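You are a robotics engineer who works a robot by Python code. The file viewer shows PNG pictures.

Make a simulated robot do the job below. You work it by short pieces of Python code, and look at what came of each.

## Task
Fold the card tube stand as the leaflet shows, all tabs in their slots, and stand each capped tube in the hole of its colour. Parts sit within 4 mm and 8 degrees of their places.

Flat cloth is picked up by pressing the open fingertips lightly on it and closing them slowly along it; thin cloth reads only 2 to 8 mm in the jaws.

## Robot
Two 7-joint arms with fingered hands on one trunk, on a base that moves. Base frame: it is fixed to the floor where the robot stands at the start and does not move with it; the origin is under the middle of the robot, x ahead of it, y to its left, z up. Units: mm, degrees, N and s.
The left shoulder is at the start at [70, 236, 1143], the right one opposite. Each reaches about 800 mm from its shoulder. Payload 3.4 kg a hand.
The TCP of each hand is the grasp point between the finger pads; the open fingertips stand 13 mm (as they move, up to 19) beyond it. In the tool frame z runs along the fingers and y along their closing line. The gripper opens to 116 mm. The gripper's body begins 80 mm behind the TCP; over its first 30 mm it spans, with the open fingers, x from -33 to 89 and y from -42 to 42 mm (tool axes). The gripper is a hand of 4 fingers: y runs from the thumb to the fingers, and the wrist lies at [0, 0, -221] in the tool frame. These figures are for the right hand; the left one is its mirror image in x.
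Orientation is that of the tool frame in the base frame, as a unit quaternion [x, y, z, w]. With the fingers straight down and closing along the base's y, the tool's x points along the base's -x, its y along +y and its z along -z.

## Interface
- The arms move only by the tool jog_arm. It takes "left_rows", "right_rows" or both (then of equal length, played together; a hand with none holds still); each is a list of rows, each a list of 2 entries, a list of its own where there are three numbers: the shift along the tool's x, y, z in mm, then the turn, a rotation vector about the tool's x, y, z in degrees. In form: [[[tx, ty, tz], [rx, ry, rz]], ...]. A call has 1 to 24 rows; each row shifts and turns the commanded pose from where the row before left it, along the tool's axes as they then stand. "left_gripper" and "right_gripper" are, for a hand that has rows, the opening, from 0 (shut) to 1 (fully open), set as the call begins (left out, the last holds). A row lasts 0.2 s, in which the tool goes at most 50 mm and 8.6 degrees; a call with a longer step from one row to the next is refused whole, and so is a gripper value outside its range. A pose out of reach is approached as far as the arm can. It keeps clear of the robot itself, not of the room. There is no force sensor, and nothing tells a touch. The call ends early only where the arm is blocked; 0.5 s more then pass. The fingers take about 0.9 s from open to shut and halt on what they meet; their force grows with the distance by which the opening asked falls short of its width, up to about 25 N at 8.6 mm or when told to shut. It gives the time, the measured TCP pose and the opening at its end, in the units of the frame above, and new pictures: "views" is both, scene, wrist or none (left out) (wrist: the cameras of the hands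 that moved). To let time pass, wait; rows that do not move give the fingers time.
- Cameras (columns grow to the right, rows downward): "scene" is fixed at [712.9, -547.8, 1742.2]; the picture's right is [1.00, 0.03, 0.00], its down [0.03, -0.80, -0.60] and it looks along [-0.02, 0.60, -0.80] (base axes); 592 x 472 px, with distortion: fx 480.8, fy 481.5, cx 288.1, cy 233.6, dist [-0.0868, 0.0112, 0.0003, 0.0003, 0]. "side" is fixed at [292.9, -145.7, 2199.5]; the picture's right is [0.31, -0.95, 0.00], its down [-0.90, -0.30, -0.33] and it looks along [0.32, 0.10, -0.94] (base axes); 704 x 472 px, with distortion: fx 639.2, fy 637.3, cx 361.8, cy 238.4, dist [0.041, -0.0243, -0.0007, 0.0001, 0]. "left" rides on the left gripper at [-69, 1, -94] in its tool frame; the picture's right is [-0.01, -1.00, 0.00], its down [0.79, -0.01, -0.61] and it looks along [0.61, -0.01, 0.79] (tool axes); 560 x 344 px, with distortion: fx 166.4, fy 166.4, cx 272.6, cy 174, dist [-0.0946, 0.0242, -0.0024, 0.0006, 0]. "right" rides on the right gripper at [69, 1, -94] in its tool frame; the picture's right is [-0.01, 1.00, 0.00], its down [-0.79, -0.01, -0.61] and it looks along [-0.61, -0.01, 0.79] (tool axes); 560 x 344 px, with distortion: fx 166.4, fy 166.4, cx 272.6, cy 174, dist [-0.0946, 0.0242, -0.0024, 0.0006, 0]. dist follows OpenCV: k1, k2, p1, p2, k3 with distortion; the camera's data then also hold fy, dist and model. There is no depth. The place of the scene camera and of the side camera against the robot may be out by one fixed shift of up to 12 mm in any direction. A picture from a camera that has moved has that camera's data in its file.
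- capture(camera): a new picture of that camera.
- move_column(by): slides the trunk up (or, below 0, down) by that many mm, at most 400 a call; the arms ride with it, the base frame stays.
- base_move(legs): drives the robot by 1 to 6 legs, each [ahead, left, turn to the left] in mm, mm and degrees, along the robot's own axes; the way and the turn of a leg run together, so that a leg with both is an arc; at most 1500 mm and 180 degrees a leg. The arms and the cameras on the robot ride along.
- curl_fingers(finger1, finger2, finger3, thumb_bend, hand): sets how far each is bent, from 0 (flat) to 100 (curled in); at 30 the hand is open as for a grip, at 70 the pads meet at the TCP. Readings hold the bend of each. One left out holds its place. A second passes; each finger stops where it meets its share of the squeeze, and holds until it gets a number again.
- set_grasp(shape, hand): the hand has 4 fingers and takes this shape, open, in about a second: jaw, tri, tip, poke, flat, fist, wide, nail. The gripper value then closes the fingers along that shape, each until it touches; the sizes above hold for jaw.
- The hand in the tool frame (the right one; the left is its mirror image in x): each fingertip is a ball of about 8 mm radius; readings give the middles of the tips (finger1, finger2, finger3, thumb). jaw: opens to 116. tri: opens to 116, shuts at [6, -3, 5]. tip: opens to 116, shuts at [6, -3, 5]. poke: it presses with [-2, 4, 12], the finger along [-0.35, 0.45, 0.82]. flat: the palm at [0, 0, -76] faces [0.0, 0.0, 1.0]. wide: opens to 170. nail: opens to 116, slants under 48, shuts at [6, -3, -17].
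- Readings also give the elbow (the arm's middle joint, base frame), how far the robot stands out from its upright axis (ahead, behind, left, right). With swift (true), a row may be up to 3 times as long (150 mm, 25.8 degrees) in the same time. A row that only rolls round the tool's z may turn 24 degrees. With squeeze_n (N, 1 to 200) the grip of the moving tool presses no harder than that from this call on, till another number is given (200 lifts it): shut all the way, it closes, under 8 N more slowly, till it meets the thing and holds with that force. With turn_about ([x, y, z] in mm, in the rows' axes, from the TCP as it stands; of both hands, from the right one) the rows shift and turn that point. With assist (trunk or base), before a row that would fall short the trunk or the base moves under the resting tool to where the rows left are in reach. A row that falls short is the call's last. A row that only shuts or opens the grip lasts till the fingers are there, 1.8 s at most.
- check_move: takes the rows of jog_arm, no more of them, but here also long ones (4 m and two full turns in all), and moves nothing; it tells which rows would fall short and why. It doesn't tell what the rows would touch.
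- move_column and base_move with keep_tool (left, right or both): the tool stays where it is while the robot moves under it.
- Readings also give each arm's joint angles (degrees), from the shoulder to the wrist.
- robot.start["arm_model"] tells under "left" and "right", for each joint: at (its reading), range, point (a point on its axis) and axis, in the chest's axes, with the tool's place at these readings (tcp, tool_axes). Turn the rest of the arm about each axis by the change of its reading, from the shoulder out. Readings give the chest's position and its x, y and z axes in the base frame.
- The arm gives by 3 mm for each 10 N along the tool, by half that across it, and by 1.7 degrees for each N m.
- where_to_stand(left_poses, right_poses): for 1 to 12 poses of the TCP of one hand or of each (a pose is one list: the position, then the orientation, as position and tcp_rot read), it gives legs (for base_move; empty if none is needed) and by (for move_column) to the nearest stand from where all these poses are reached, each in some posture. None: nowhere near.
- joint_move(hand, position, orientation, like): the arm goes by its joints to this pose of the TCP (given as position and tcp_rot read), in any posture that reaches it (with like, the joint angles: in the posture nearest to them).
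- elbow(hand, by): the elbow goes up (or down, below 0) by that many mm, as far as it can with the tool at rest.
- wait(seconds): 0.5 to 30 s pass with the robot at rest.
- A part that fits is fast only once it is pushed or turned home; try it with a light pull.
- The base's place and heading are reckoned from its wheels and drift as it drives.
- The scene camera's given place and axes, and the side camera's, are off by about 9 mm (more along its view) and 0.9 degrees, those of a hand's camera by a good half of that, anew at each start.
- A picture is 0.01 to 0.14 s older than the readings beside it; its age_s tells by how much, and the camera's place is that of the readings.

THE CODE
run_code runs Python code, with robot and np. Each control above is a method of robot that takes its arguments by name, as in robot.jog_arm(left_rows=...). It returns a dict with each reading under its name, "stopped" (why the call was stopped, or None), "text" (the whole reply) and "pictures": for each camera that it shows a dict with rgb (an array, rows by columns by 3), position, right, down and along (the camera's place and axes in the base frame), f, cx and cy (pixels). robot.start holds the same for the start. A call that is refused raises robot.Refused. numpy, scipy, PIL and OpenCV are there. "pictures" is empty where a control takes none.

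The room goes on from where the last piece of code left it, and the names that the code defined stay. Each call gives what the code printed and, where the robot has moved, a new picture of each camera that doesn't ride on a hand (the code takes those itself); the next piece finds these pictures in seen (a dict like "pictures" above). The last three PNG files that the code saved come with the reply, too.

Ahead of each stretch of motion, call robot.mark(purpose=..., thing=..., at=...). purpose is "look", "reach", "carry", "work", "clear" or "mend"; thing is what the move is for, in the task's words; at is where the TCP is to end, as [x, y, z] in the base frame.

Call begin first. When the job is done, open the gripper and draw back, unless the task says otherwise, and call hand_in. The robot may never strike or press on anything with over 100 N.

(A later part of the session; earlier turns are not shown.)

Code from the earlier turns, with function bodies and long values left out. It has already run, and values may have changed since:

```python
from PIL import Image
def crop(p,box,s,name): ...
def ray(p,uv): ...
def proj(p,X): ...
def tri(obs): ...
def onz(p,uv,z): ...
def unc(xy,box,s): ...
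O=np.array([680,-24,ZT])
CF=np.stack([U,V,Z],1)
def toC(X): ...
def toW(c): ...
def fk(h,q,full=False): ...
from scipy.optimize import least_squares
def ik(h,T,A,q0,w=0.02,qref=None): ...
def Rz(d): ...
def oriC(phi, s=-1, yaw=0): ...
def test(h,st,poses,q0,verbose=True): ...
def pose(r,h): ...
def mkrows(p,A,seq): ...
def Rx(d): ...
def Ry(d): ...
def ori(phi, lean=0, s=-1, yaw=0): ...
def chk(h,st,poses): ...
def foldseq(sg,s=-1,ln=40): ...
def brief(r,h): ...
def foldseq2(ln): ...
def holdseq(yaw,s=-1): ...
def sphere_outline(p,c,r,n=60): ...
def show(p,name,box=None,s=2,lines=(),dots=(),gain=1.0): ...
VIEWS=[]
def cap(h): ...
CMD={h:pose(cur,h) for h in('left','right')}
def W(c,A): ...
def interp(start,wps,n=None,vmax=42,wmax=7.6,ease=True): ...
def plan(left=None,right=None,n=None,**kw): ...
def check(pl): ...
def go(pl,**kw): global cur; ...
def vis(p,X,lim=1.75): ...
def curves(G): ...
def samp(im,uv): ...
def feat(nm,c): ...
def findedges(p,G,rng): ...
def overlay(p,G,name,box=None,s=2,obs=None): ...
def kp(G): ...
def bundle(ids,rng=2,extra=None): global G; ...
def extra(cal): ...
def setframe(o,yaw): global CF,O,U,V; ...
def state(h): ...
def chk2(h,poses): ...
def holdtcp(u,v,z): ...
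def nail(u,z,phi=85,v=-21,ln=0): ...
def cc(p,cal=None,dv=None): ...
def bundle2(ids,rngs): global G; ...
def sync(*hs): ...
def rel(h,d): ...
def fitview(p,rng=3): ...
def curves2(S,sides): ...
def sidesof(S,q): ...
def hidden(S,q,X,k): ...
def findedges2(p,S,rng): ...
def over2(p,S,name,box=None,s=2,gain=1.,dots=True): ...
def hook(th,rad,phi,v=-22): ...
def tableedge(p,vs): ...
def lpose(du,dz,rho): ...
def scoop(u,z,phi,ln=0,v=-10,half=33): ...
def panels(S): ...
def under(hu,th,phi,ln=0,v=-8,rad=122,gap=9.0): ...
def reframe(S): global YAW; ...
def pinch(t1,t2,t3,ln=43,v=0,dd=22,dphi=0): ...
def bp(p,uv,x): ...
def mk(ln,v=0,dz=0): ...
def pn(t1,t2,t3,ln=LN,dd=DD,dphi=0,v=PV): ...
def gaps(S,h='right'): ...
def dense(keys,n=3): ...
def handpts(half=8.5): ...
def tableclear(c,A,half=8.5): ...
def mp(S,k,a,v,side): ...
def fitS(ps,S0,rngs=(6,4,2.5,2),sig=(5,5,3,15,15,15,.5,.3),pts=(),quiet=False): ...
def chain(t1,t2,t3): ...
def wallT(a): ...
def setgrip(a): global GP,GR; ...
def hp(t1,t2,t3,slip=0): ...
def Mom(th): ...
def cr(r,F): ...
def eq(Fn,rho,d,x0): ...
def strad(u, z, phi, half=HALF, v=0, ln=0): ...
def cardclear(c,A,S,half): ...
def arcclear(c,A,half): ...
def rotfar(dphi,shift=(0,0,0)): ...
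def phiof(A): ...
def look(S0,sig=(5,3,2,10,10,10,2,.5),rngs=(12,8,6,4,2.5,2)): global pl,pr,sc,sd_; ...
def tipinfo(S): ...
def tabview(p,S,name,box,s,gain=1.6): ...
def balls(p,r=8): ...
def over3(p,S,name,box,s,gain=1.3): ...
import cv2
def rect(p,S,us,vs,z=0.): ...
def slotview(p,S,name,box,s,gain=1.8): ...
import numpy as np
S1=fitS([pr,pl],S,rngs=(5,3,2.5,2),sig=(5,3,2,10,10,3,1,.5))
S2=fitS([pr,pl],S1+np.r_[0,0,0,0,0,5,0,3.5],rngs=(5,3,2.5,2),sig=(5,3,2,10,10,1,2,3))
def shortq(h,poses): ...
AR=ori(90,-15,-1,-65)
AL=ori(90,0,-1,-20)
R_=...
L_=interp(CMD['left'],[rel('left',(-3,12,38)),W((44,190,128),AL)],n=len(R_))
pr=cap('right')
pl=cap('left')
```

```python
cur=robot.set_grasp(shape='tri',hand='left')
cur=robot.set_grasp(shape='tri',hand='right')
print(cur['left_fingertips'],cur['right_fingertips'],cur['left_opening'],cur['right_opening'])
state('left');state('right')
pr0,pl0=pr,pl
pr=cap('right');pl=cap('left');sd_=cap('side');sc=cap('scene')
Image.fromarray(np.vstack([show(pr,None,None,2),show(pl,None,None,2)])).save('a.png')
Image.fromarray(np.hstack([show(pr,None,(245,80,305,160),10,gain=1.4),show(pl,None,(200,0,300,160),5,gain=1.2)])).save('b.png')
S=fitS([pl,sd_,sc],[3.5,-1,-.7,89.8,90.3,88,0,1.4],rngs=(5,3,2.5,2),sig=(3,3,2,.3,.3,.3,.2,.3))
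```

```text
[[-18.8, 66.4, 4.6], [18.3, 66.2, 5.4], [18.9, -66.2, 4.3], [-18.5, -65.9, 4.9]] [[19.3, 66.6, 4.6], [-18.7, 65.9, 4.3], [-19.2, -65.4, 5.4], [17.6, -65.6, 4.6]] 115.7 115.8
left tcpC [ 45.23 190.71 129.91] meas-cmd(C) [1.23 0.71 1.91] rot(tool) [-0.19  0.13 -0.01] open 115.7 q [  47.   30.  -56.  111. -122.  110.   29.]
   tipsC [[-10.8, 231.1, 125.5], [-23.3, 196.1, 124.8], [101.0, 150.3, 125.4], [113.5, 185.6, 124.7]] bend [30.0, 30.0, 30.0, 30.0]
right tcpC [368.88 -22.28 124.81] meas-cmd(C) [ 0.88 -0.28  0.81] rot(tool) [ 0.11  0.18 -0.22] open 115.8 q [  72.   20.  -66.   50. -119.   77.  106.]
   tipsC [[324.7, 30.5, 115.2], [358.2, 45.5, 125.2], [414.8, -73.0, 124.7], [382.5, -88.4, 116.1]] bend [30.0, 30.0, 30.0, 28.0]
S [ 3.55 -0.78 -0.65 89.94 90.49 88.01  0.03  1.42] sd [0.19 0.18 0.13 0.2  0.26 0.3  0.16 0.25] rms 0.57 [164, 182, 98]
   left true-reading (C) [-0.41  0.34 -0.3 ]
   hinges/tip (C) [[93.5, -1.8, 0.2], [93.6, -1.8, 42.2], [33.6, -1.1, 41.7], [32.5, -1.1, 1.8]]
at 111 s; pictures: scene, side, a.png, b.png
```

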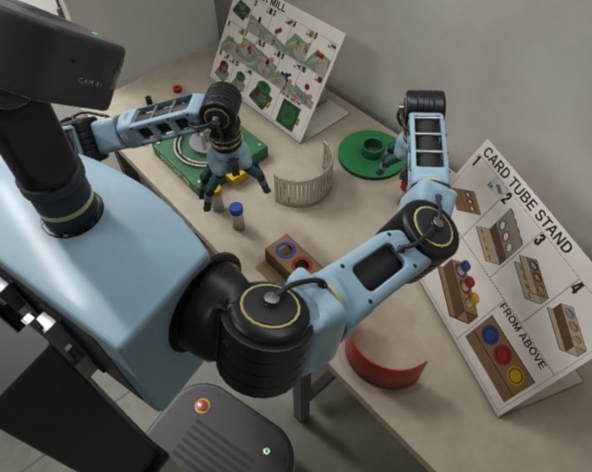

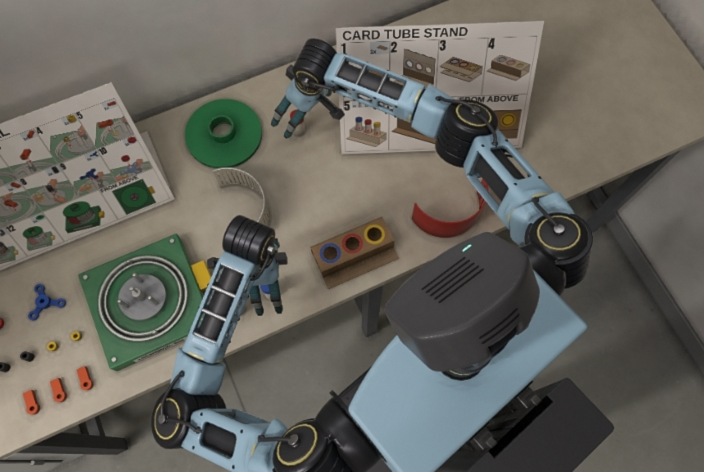

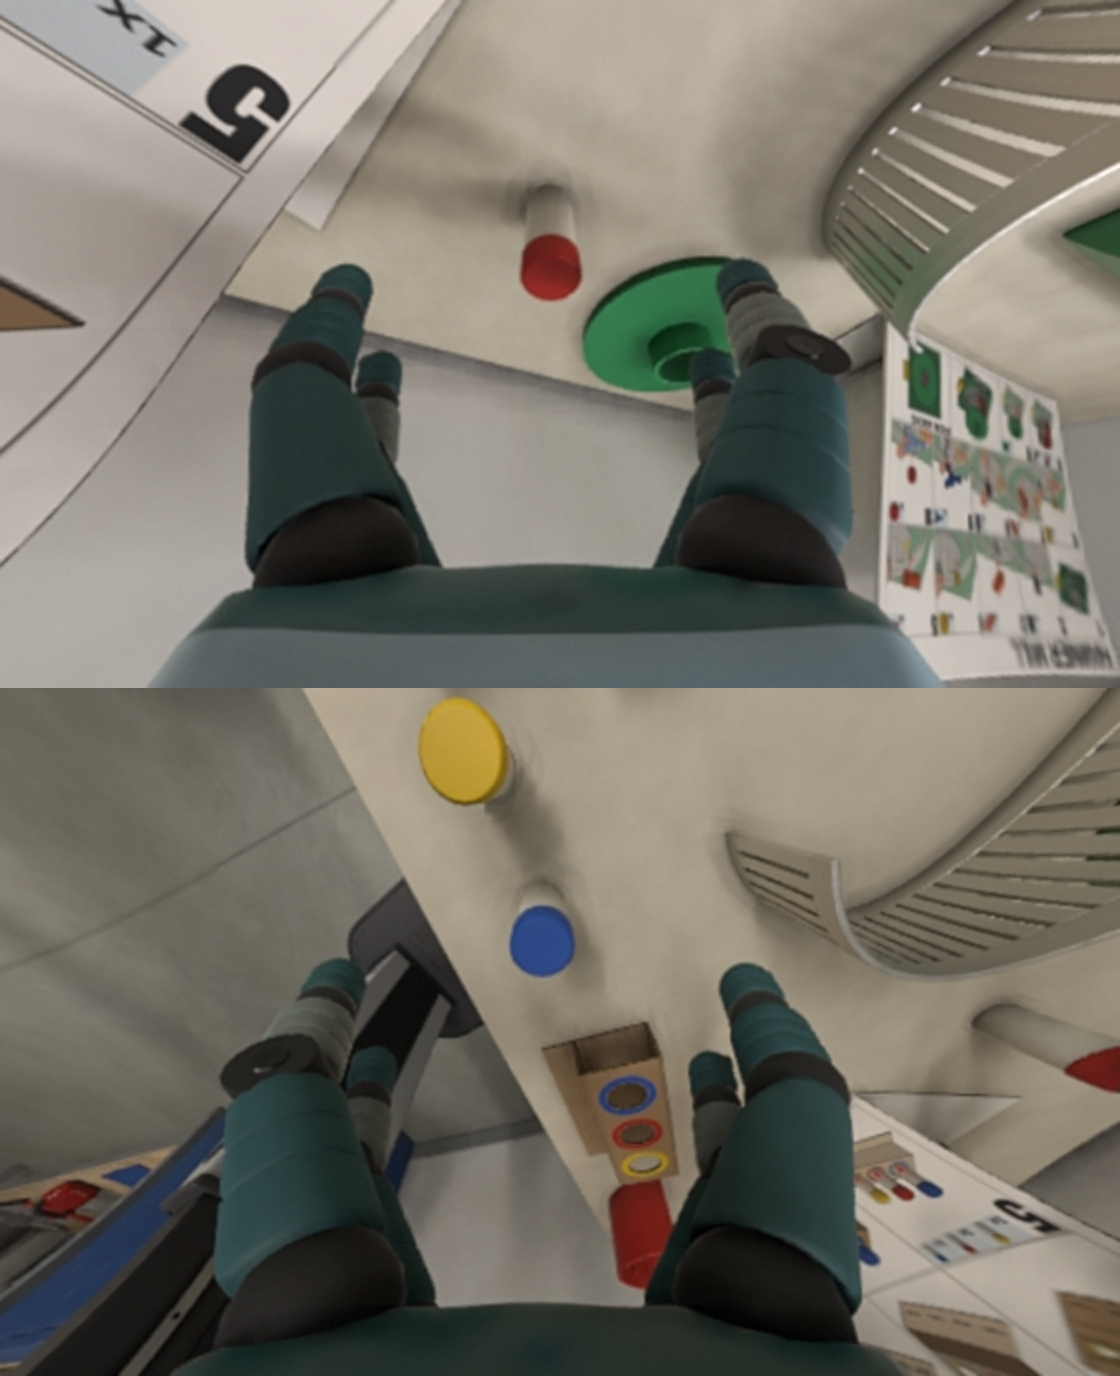

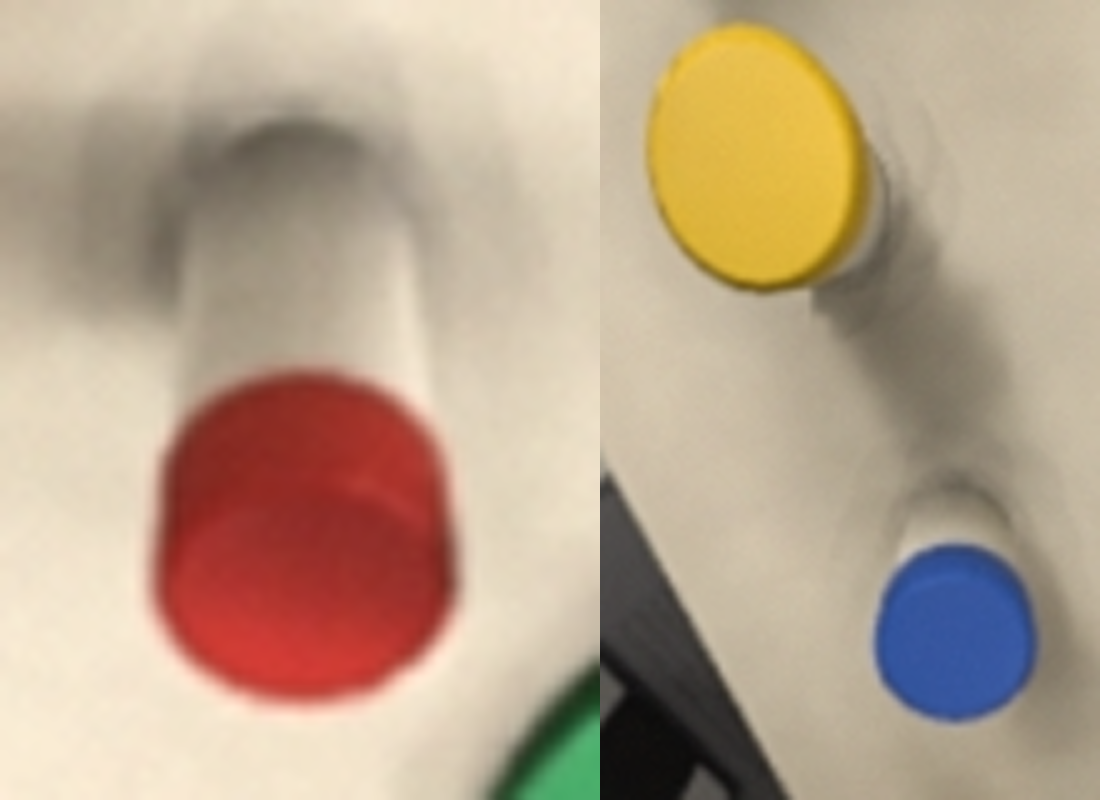

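```python
from scipy.ndimage import map_coordinates,label
from scipy.spatial import ConvexHull
def score(rgb,col):
    r,g,b=[rgb[...,k].astype(float) for k in range(3)];s=r+g+b+30
    return {'red':(r-g)/s-.03,'blue':(b-r)/s+.04,'yel':((r+g)/2-b)/s-.05}[col]
def caphull(q,c,r,h,ax=np.array([0,0,1.])):
    w=np.linspace(0,2*np.pi,48,endpoint=False);a=np.cross(ax,[1.,0,0]);a/=np.linalg.norm(a);b=np.cross(ax,a)
    ring=r*(np.outer(np.cos(w),a)+np.outer(np.sin(w),b))
    P=proj(q,np.vstack([c+ring,c-h*ax+ring]));return P,ConvexHull(P)
def contour(p,col,c,r=14.5,h=14):
    q=cc(p);P,H=caphull(q,c,r,h);m=P.mean(0);rad=np.linalg.norm(P[H.vertices]-m,axis=1).max()
    rgb=p['rgb'].astype(float)
    lin={'red':rgb[...,0]-rgb[...,1],'blue':rgb[...,2]-rgb[...,0],'yel':rgb[...,1]-rgb[...,2]}[col];sc_=score(p['rgb'],col);out=[]
    for w in np.linspace(0,2*np.pi,48,endpoint=False):
        d=np.array([np.cos(w),np.sin(w)]);t=np.arange(0,rad*1.5+3,.1);X=m+np.outer(t,d)
        if (X<0).any() or X[:,0].max()>rgb.shape[1]-1 or X[:,1].max()>rgb.shape[0]-1:
            k=(X>=0).all(1)&(X[:,0]<=rgb.shape[1]-1)&(X[:,1]<=rgb.shape[0]-1);t=t[k];X=X[k]
        if len(t)<30: continue
        s=map_coordinates(sc_,[X[:,1],X[:,0]],order=1);v=map_coordinates(lin,[X[:,1],X[:,0]],order=1)
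        if s[0]<.08: continue
        k=np.argmax(s<np.median(s[:10])*.45)
        if k<16 or k+20>=len(t): continue
        mid=(v[k-16]+v[k+18])/2;j=k-16+np.argmax(v[k-16:k+19]<mid);out.append(X[j])
    return np.array(out)
def fitcaps(obs,c0,r0=14.5,h0=14):
    cols=list(c0);cs={k:toW(c0[k]) for k in cols};r,h=r0,h0
    for it in range(3):
        ct=[(p,k,contour(p,k,cs[k],r,h)) for p,k in obs];ct=[c for c in ct if len(c[2])>12]
        def f(x):
            res=[]
            for p,k,P in ct:
                i=cols.index(k);_,H=caphull(cc(p),np.r_[x[3+2*i:5+2*i],x[0]],x[1],x[2])
                e=(P@H.equations[:,:2].T+H.equations[:,2]).max(1)
                if p['f']>300: e=e-e.mean()
                res+=list(e/.5)
            return np.array(res)
        s=least_squares(f,np.r_[cs[cols[0]][2],r,h,np.ravel([cs[k][:2] for k in cols])],loss='soft_l1',diff_step=1e-5);x=s.x;r,h=x[1],x[2]
        cs={k:np.r_[x[3+2*i:5+2*i],x[0]] for i,k in enumerate(cols)}
    print('r %.1f h %.1f rms %.2f'%(r,h,np.sqrt(np.mean(s.fun**2))),{k:toC(v).round(1) for k,v in cs.items()},[(p['cam'],k,len(P)) for p,k,P in ct])
    return cs,r,h
Sc=[p for p in VIEWS if p['cam']=='scene'];Sd=[p for p in VIEWS if p['cam']=='side']
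sd1=[p for p in Sd if p['id']<108][-1];sc1=[p for p in Sc if p['id']<110][-1]
c0=dict(blue=(47,200,72),yel=(46,278,72),red=(379,-17,72))
fx=[(p,k) for p in(sd1,sc1) for k in c0]
cs,rc,hc=fitcaps(fx+[(pl,'blue'),(pl,'yel'),(pr,'red'),(pr0,'red')],c0)
cs2,_,_=fitcaps([(pl,'blue'),(pl,'yel'),(pr,'red'),(pr0,'red')],{k:toC(v) for k,v in cs.items()})
def tubelines(p,c,r,h,rb=12.5,H=75):
    q=cc(p);w=np.linspace(0,2*np.pi,37);ring=np.c_[np.cos(w),np.sin(w),0*w]
    return [proj(q,c+r*ring),proj(q,c+r*ring-[0,0,h]),proj(q,np.r_[c[:2],O[2]-1.3]+rb*ring)]
Image.fromarray(np.hstack([show(pr,None,(245,80,305,160),10,tubelines(pr,cs['red'],rc,hc),gain=1.4),show(pl,None,(200,0,300,160),5,tubelines(pl,cs['blue'],rc,hc)+tubelines(pl,cs['yel'],rc,hc),gain=1.2)])).save('a.png')
Image.fromarray(np.hstack([show(sc1,None,(195,170,265,240),10,tubelines(sc1,cs['blue'],rc,hc)+tubelines(sc1,cs['yel'],rc,hc),gain=1.4),show(sc1,None,(385,160,430,230),10,tubelines(sc1,cs['red'],rc,hc),gain=1.4)])).save('b.png')
```

```text
r 15.1 h 13.9 rms 0.87 {'blue': array([ 46.5, 197.9,  71.5]), 'yel': array([ 44.2, 276. ,  71.5]), 'red': array([384.8, -11.7,  71.5])} [('side', 'blue', 48), ('side', 'yel', 48), ('side', 'red', 48), ('scene', 'blue', 48), ('scene', 'yel', 48), ('scene', 'red', 48), ('left', 'blue', 48), ('left', 'yel', 48), ('right', 'red', 48), ('right', 'red', 48)]
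r 21.0 h 21.5 rms 0.86 {'blue': array([ 37.9, 176. ,  15.4]), 'yel': array([ 34.7, 284. ,  15.4]), 'red': array([427. ,   9.6,  15.4])} [('left', 'blue', 48), ('left', 'yel', 48), ('right', 'red', 48), ('right', 'red', 48)]
at 111 s; pictures: a.png, b.png
```

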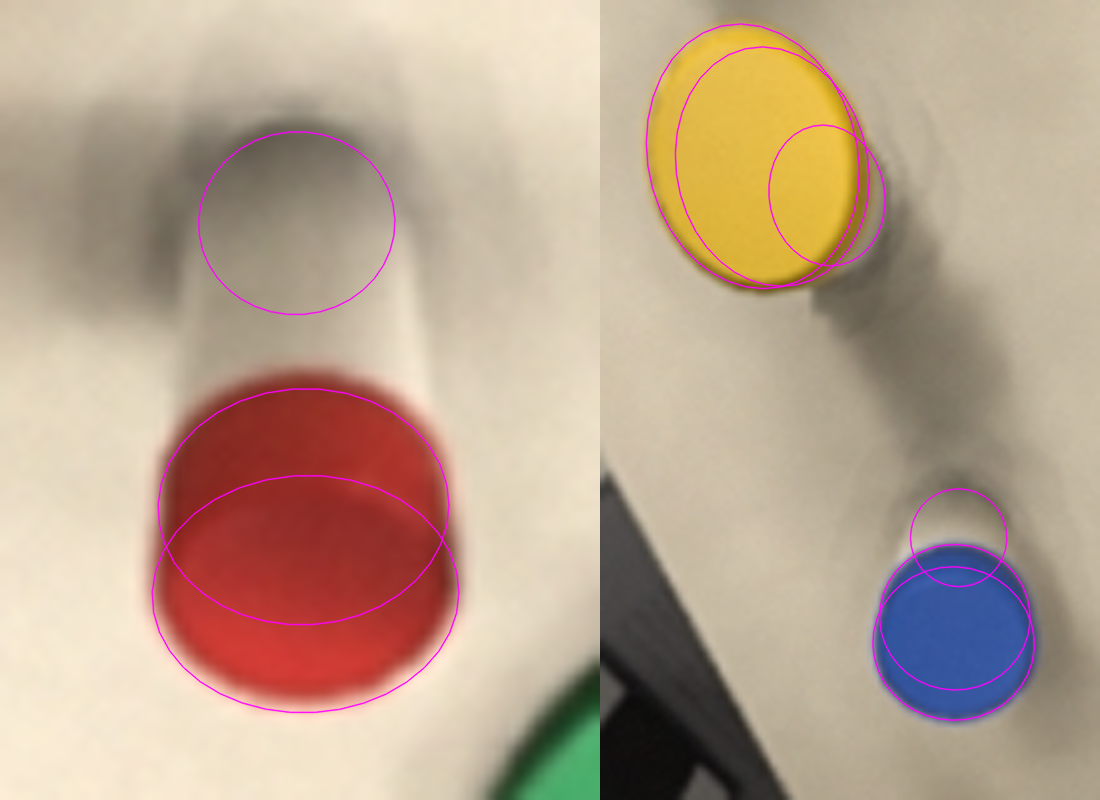

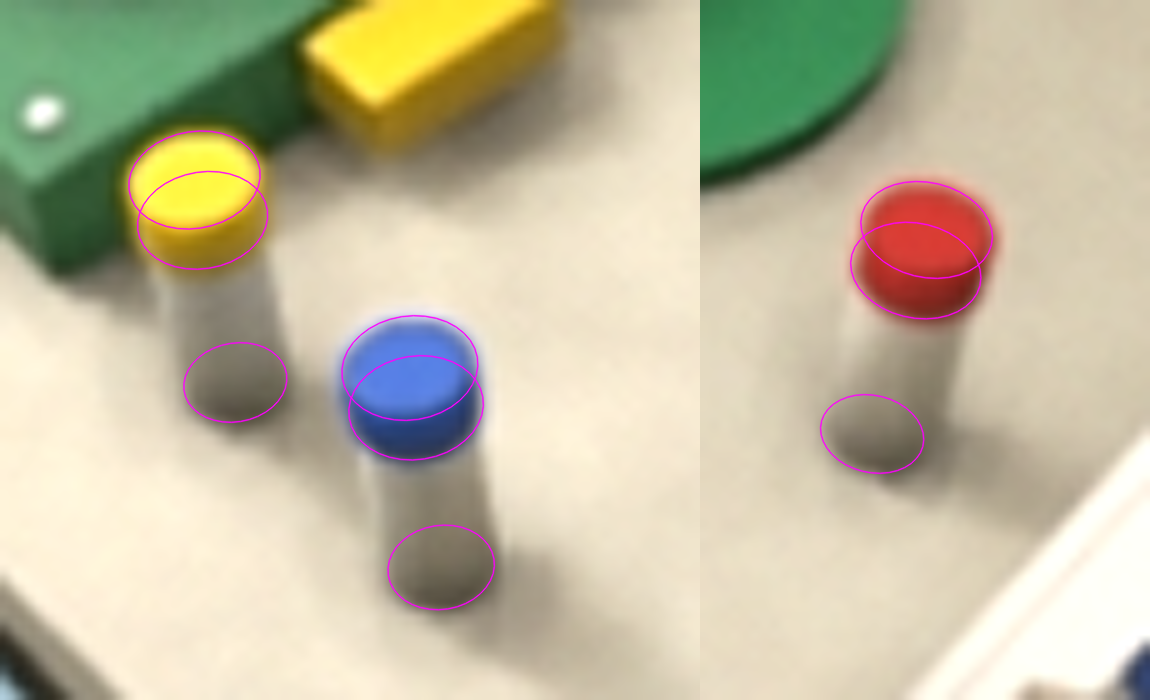

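```python
def fitcap1(ps,col,c,zfix=None,r=15.05,h=14,ax=np.array([0,0,1.]),quiet=False):
    c=np.array(c,float)
    for it in range(3):
        ct=[(p,contour(p,col,c,r,h)) for p in ps]
        def f(x):
            res=[]
            for p,P in ct:
                _,H=caphull(cc(p),x,r,h,ax);res+=list((P@H.equations[:,:2].T+H.equations[:,2]).max(1)/.5)
            return np.r_[res,0 if zfix is None else (x[2]-zfix)/.1]
        s=least_squares(f,c,loss='cauchy',diff_step=1e-5);c=s.x
    if not quiet: print(col,toC(c).round(1),'rms %.2f'%np.sqrt(np.mean(s.fun**2)),[len(P) for p,P in ct])
    return c
zt=O[2]+72
for zf in(None,zt):
    cr=fitcap1([pr,pr0],'red',cs['red'],zf);cb=fitcap1([pl],'blue',cs['blue'],zf);cy=fitcap1([pl],'yel',cs['yel'],zf)
GR=np.array([6,-2,5.]);GL=np.array([-6,-2,5.])
sync('left','right')
def grip_pose(c,A,G,dz=0): return (c+[0,0,-7+dz]-CF@A@G,CF@A)
tR=grip_pose(cr,AR,GR);tL=grip_pose(cb,AL,GL)
print(toC(tR[0]),toC(tL[0]),shortq('right',[(toC(tR[0])+[0,0,25],AR),(toC(tR[0]),AR)]),shortq('left',[(toC(tL[0])+[0,0,25],AL),(toC(tL[0]),AL),((47,195,135),AL),((63,50,130),AL),((63,50,70),AL),((46,275,125),AL),((46,275,70),AL),((46,275,160),AL),((62,-53,160),AL),((62,-53,70),AL)]))
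```

```text
red [387.2 -10.2  67.6] rms 1.57 [48, 48]
blue [ 46.8 197.8  71.9] rms 0.21 [48]
yel [ 44.7 275.4  74.1] rms 0.26 [48]
red [384.9 -11.4  72. ] rms 1.78 [48, 48]
blue [ 46.8 197.8  72. ] rms 0.21 [48]
yel [ 44.7 275.4  74. ] rms 2.85 [48]
[388.15  -7.64  71.35] [ 42.83 192.88  70.  ] ok ok
at 111 s; pictures: scene, side
```

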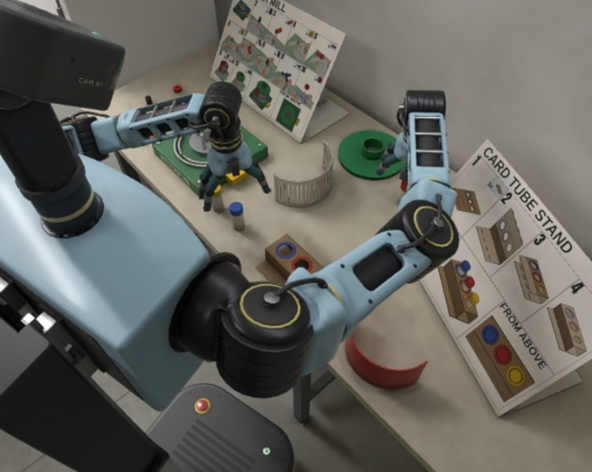

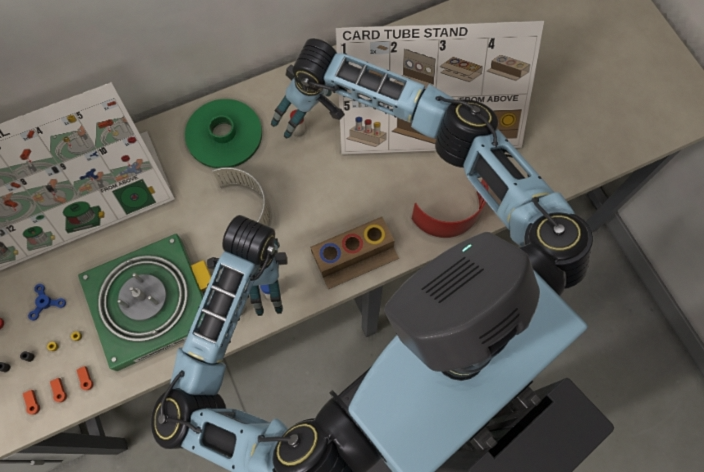

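```python
cr=fitcap1([pr],'red',cs['red']);cr=fitcap1([pr],'red',cr+[0,0,0],None)
crm=toW((385.5,-11.3,71))
tR=grip_pose(crm,AR,GR);tL=grip_pose(cb,AL,GL)
robot.mark(purpose="reach",thing="red tube (right hand) and blue tube (left hand)",at=list(tL[0]))
go(plan(left=[(tL[0]+[0,0,22],tL[1]),tL],right=[(tR[0]+[0,0,22],tR[1]),tR],vmax=16),left_gripper=0.45,right_gripper=0.45)
print(cur['left_fingertips'],cur['right_fingertips'])
pr=cap('right');pl=cap('left')
Image.fromarray(np.vstack([show(pr,None,(150,70,410,250),4,balls(pr),gain=1.3),show(pl,None,(150,70,410,250),4,balls(pl),gain=1.3)])).save('a.png')
cr=fitcap1([pr],'red',crm);cb=fitcap1([pl],'blue',cb)
for h,c in(('right',cr),('left',cb)):
    t,A=pose(cur,h);print(h,'cap mid in tool',A.T@(c-[0,0,7]-t))
```

```text
red [384.3 -11.9  70.1] rms 0.52 [48]
red [384.3 -11.9  70.1] rms 0.53 [48]
left tcpC [ 41.52 192.99  68.51] meas-cmd(C) [-1.31  0.11 -1.49] rot(tool) [-0.04 -0.25 -0.01] open 52.3 q [  48.   34.  -67.  108. -123.   97.   29.]
   tipsC [[16.4, 222.6, 63.5], [2.3, 186.5, 63.4], [67.2, 163.5, 63.6], [79.5, 199.7, 64.3]] bend [52.0, 52.0, 52.0, 52.0]
right tcpC [387.42  -8.43  69.51] meas-cmd(C) [-1.32 -0.84 -0.87] rot(tool) [-0.12 -0.27  0.  ] open 48.7 q [  74.    3.  -69.   15. -114.   64.   92.]
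   tipsC [[358.8, 13.4, 60.6], [391.7, 29.0, 71.2], [419.0, -28.8, 69.0], [386.0, -44.3, 60.3]] bend [53.0, 54.0, 53.0, 53.0]
[[-19.2, 33.7, 5.1], [19.5, 34.6, 5.0], [19.0, -34.2, 4.8], [-19.3, -33.4, 4.3]] [[18.5, 31.9, 4.3], [-19.4, 32.1, 3.6], [-19.2, -31.8, 5.7], [18.3, -31.9, 4.5]]
Traceback (most recent call last):
  File "code92", line 9, in <module>
    cr=fitcap1([pr],'red',crm);cb=fitcap1([pl],'blue',cb)
  File "code91", line 10, in fitcap1
    s=least_squares(f,c,loss='cauchy',diff_step=1e-5);c=s.x
  File "code91", line 8, in f
    _,H=caphull(cc(p),x,r,h,ax);res+=list((P@H.equations[:,:2].T+H.equations[:,2]).max(1)/.5)
                                           ~^~~~~~~~~~~~~~~~~~~~
ValueError: matmul: Input operand 1 has a mismatch in its core dimension 0, with gufunc signature (n?,k),(k,m?)->(n?,m?) (size 2 is different from 0)
at 113 s; pictures: scene, side, a.png
```

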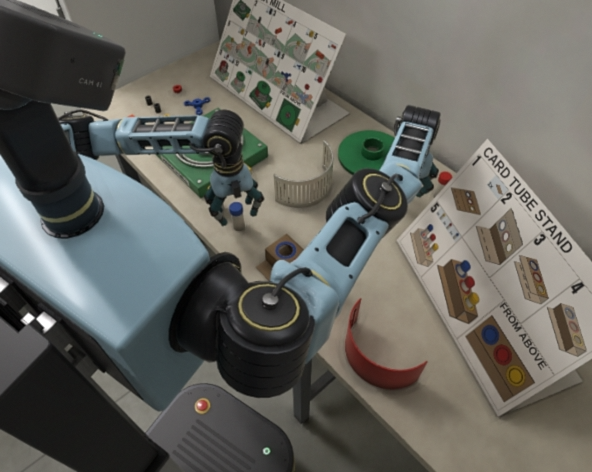

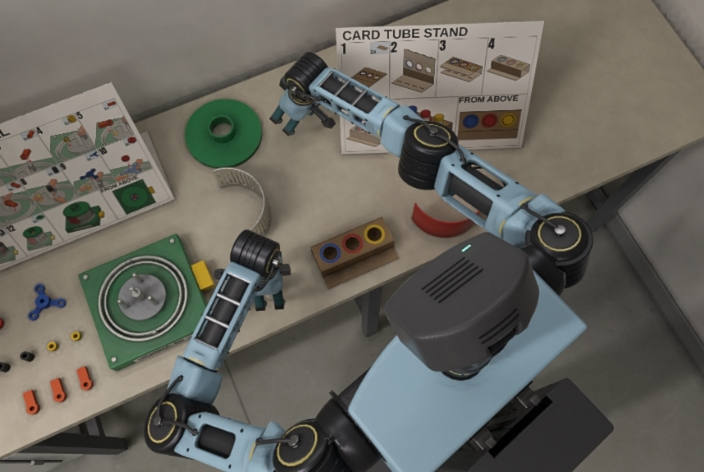

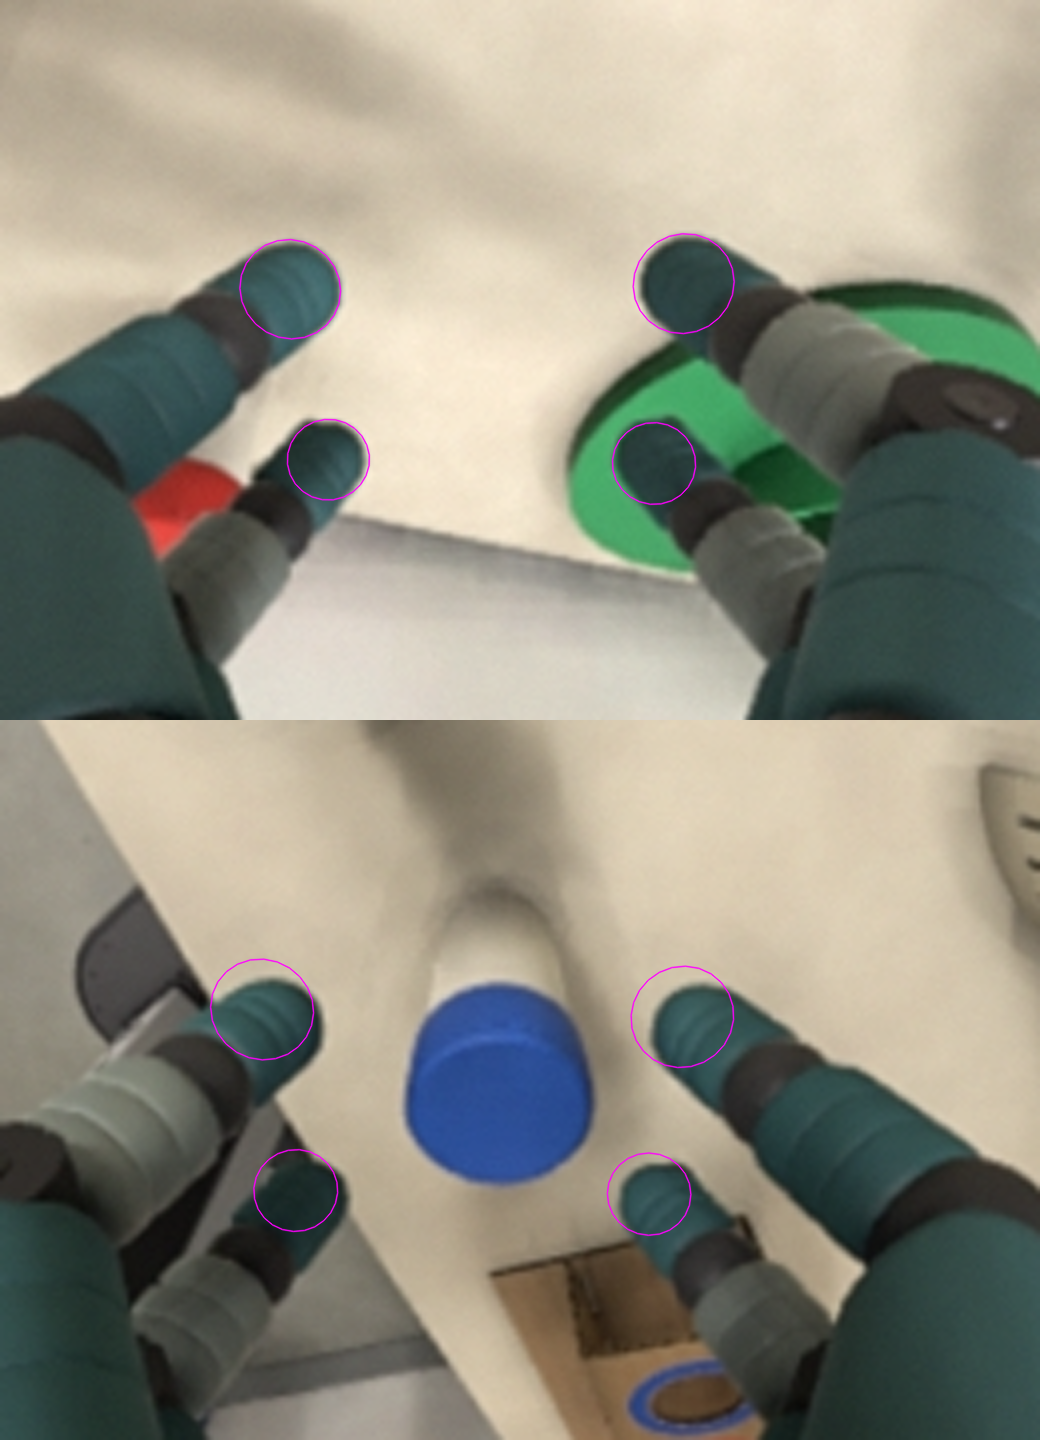

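```python
pr=cap('right');sd_=cap('side');sc=cap('scene')
print(cur['text'])
Image.fromarray(np.hstack([show(sc,None,(380,120,500,260),6,gain=1.4),show(sd_,None,(260,40,380,180),6,gain=1.4)])).save('a.png')
show(pr,'b.png',None,2,gain=1.2)
```

```text
time_s: 113.1
left_position: [579.9, 130.1, 921.0]
left_tcp_rot: [0.823, -0.568, -0.002, -0.001]
left_opening: 52.3
left_shape: tri
left_bend: [52.0, 52.0, 52.0, 52.0]
left_fingertips: [[-19.2, 33.7, 5.1], [19.5, 34.6, 5.0], [19.0, -34.2, 4.8], [-19.3, -33.4, 4.3]]
left_joint angles: [48.5, 34.2, -66.9, 108.2, -123.0, 97.3, 29.4]
left_elbow: [275.0, 149.0, 1121.7]
right_position: [973.4, 203.4, 922.0]
right_tcp_rot: [-0.538, 0.832, 0.073, 0.111]
right_opening: 48.7
right_shape: tri
right_bend: [53.0, 54.0, 53.0, 53.0]
right_fingertips: [[18.5, 31.9, 4.3], [-19.4, 32.1, 3.6], [-19.2, -31.8, 5.7], [18.3, -31.9, 4.5]]
right_joint angles: [73.6, 2.8, -68.8, 15.0, -114.1, 63.9, 91.8]
right_elbow: [810.4, -119.3, 1205.4]
left joints allow a turn about the tool's z of: [210.0, -160.0]
right joints allow a turn about the tool's z of: [0.0, 0.0]
trunk travel left (down, up): [-780.0, 160.0]
robot x, y, heading: [434.1, -272.7, 56.2]
stands out: [728.0, 263.0, 437.0, 299.0]
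chest position: [441.2, -268.8, 1273.1]
chest axes: [[0.5563, 0.831, -0.0034], [-0.831, 0.5563, -0.0001], [0.0018, 0.0029, 1.0]]
at 113 s; pictures: a.png, b.png
```

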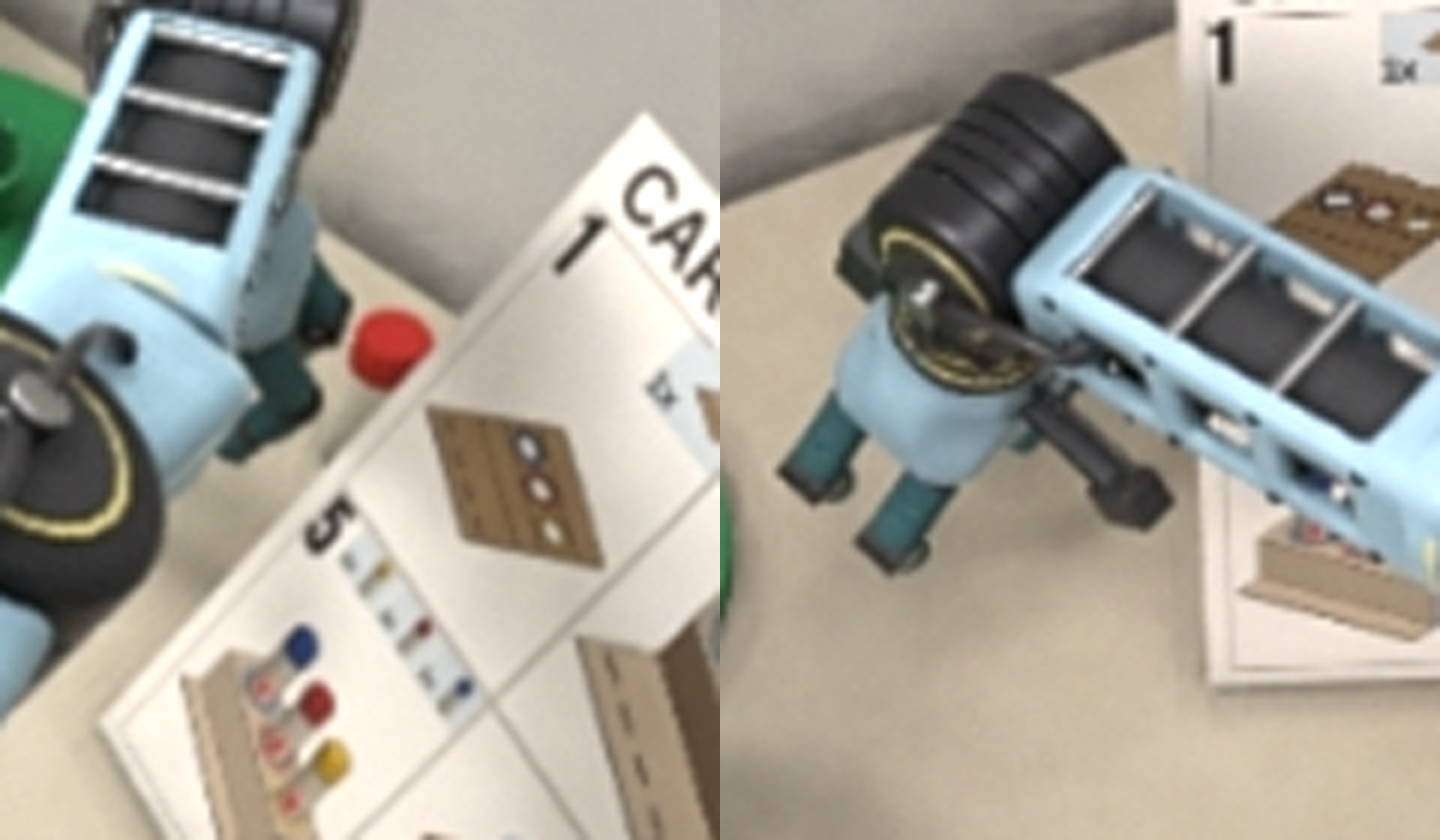

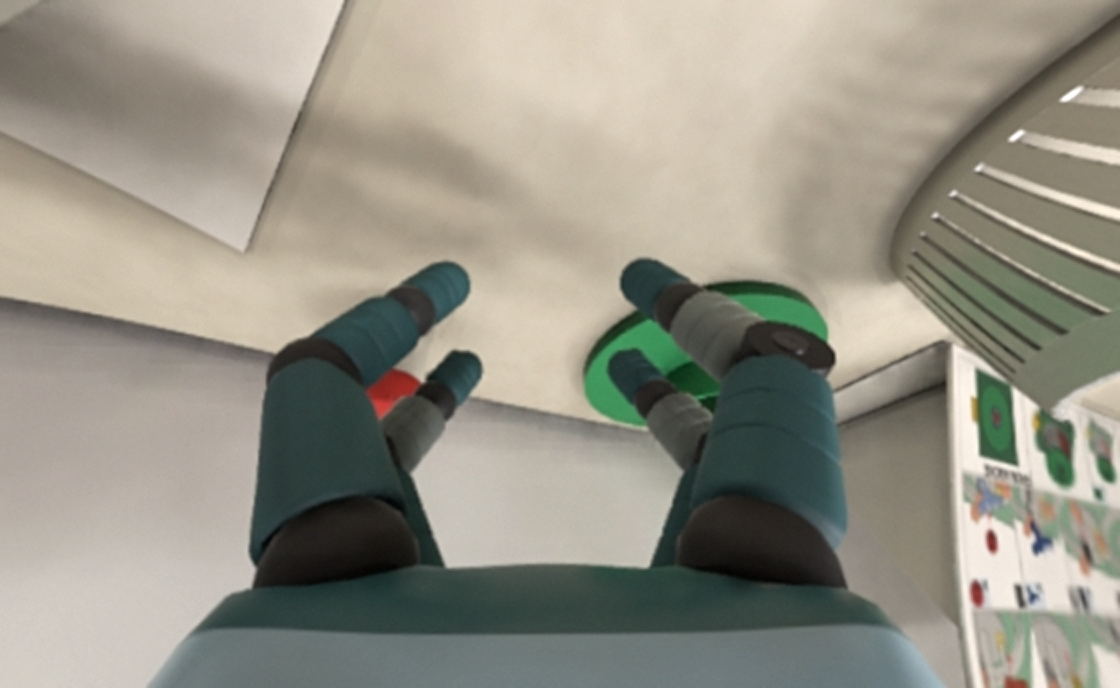

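```python
c=onz(cc(sc),unc((393,335),(380,120),6),O[2]+72);print(toC(c))
c=fitcap1([sc],'red',c,O[2]+72)
cr=c.copy()
Image.fromarray(np.hstack([show(sc,None,(420,160,470,210),12,tubelines(sc,c,15,14,14),gain=1.4),show(pr,None,(165,150,265,250),6,tubelines(pr,c,15,14,14),gain=1.3)])).save('a.png')
for nm,a,b in(('b.png',Sc[-1],sc),('c.png',Sd[-1],sd_)):
    d=np.abs(a['rgb'].astype(int)-b['rgb'].astype(int)).max(2)
    Image.fromarray(np.clip(d*3,0,255).astype(np.uint8)).resize((d.shape[1]*2,d.shape[0]*2)).save(nm)
cb=fitcap1([pl],'blue',cb)
t,A=pose(cur,'left');print('cap mid in left tool',A.T@(cb-[0,0,7]-t))
```

```text
[468.48 -57.25  72.  ]
red [468.4 -58.2  72. ] rms 1.75 [48]
blue [ 47.9 197.4  72.7] rms 0.55 [48]
cap mid in left tool [-6.35 -4.45  2.88]
at 113 s; pictures: a.png, b.png, c.png
```

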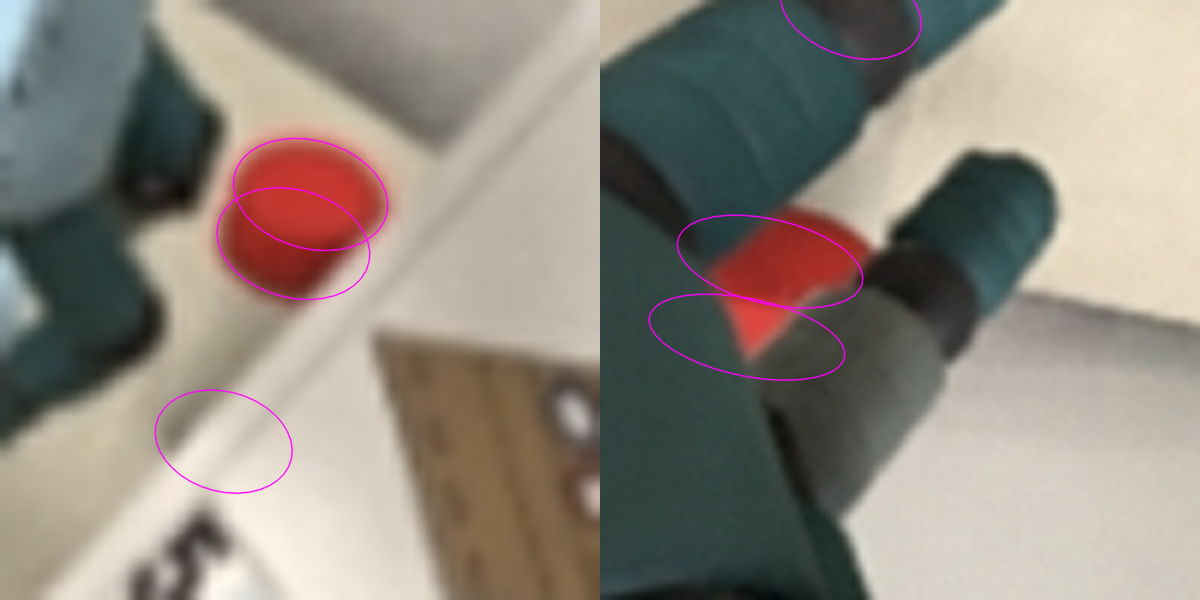

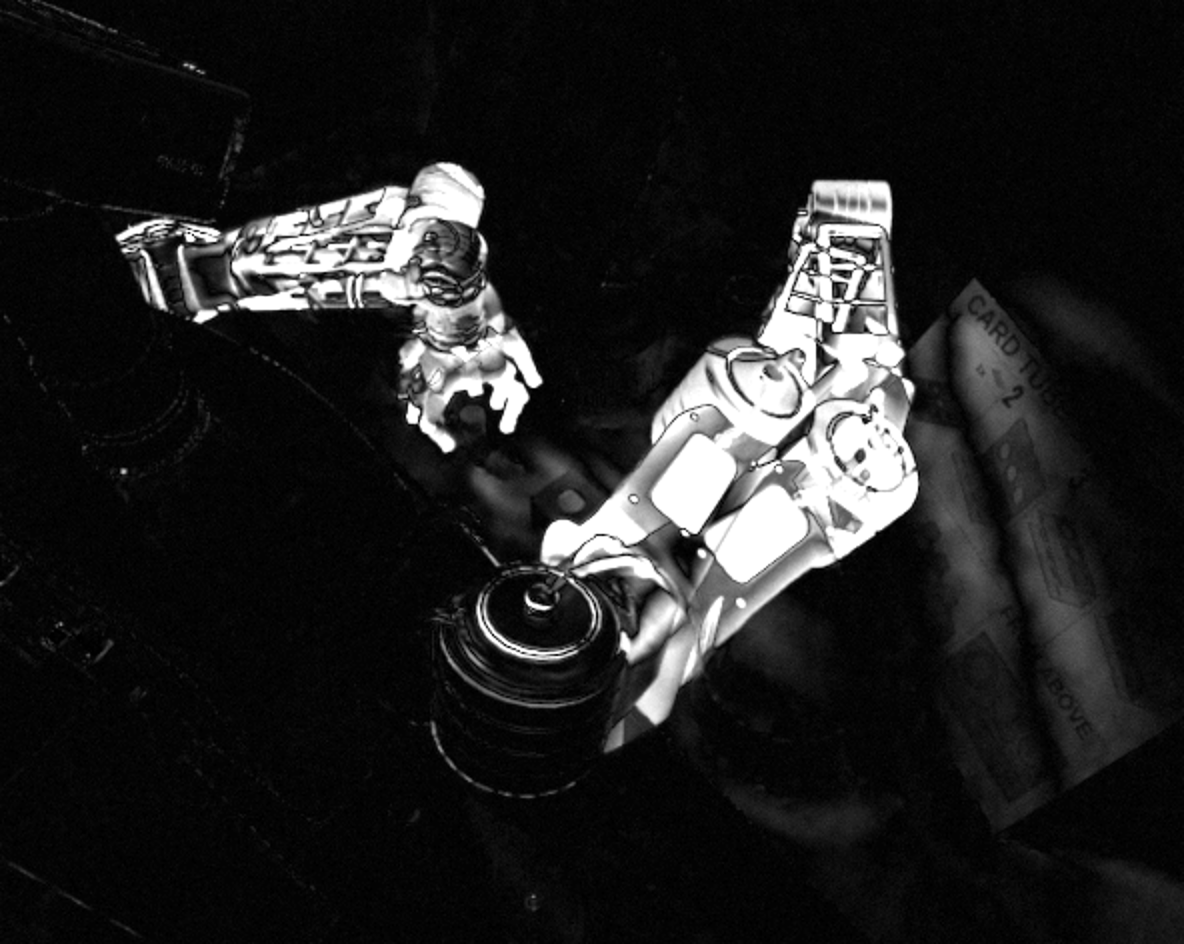

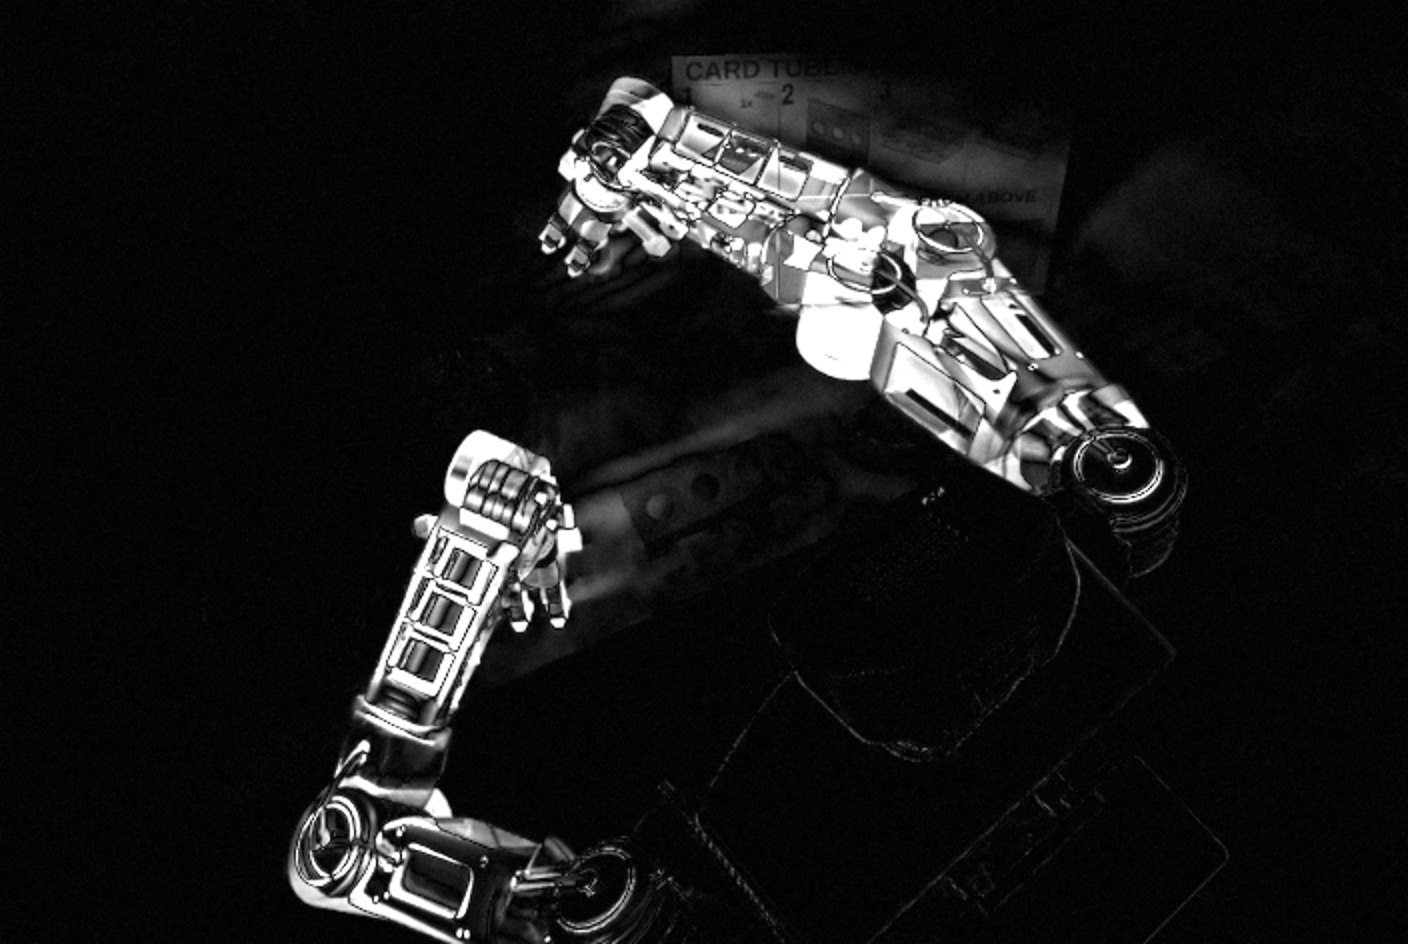

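```python
print(robot.start.keys());print(robot.start.get('stands out'))
print([(p['id'],p['cam']) for p in VIEWS[:14]])
Image.fromarray(np.hstack([show(pl,None,(0,0,280,344),2,gain=1.7),show(pl0,None,(0,0,280,344),2,gain=1.7)])).save('a.png')
st=robot.start['pictures']
Image.fromarray(np.hstack([np.clip(st['scene']['rgb']*1.4,0,255).astype(np.uint8),np.clip(st['side']['rgb']*1.4,0,255).astype(np.uint8)])).save('b.png')
Image.fromarray(np.hstack([show(sc,None,(130,330,380,472),3,gain=1.8),show(sd_,None,(330,280,640,472),2,gain=1.8)[:426] if False else cv2.resize(show(sd_,None,(330,280,640,472),2,gain=1.8),(688,426))])).save('c.png')
```

```text
dict_keys(['stopped', 'text', 'time_s', 'left_position', 'left_tcp_rot', 'left_opening', 'left_shape', 'left_bend', 'left_fingertips', 'left_joint angles', 'left_elbow', 'right_position', 'right_tcp_rot', 'right_opening', 'right_shape', 'right_bend', 'right_fingertips', 'right_joint angles', 'right_elbow', 'trunk travel left (down, up)', 'robot x, y, heading', 'stands out', 'chest position', 'chest axes', 'pictures', 'arm_model'])
[531.0, 263.0, 491.0, 501.0]
[(0, 'left'), (1, 'right'), (2, 'side'), (3, 'scene'), (4, 'left'), (5, 'right'), (6, 'left'), (7, 'right'), (8, 'right'), (9, 'left'), (10, 'right'), (11, 'left'), (12, 'right'), (13, 'left')]
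at 113 s; pictures: a.png, b.png, c.png
```

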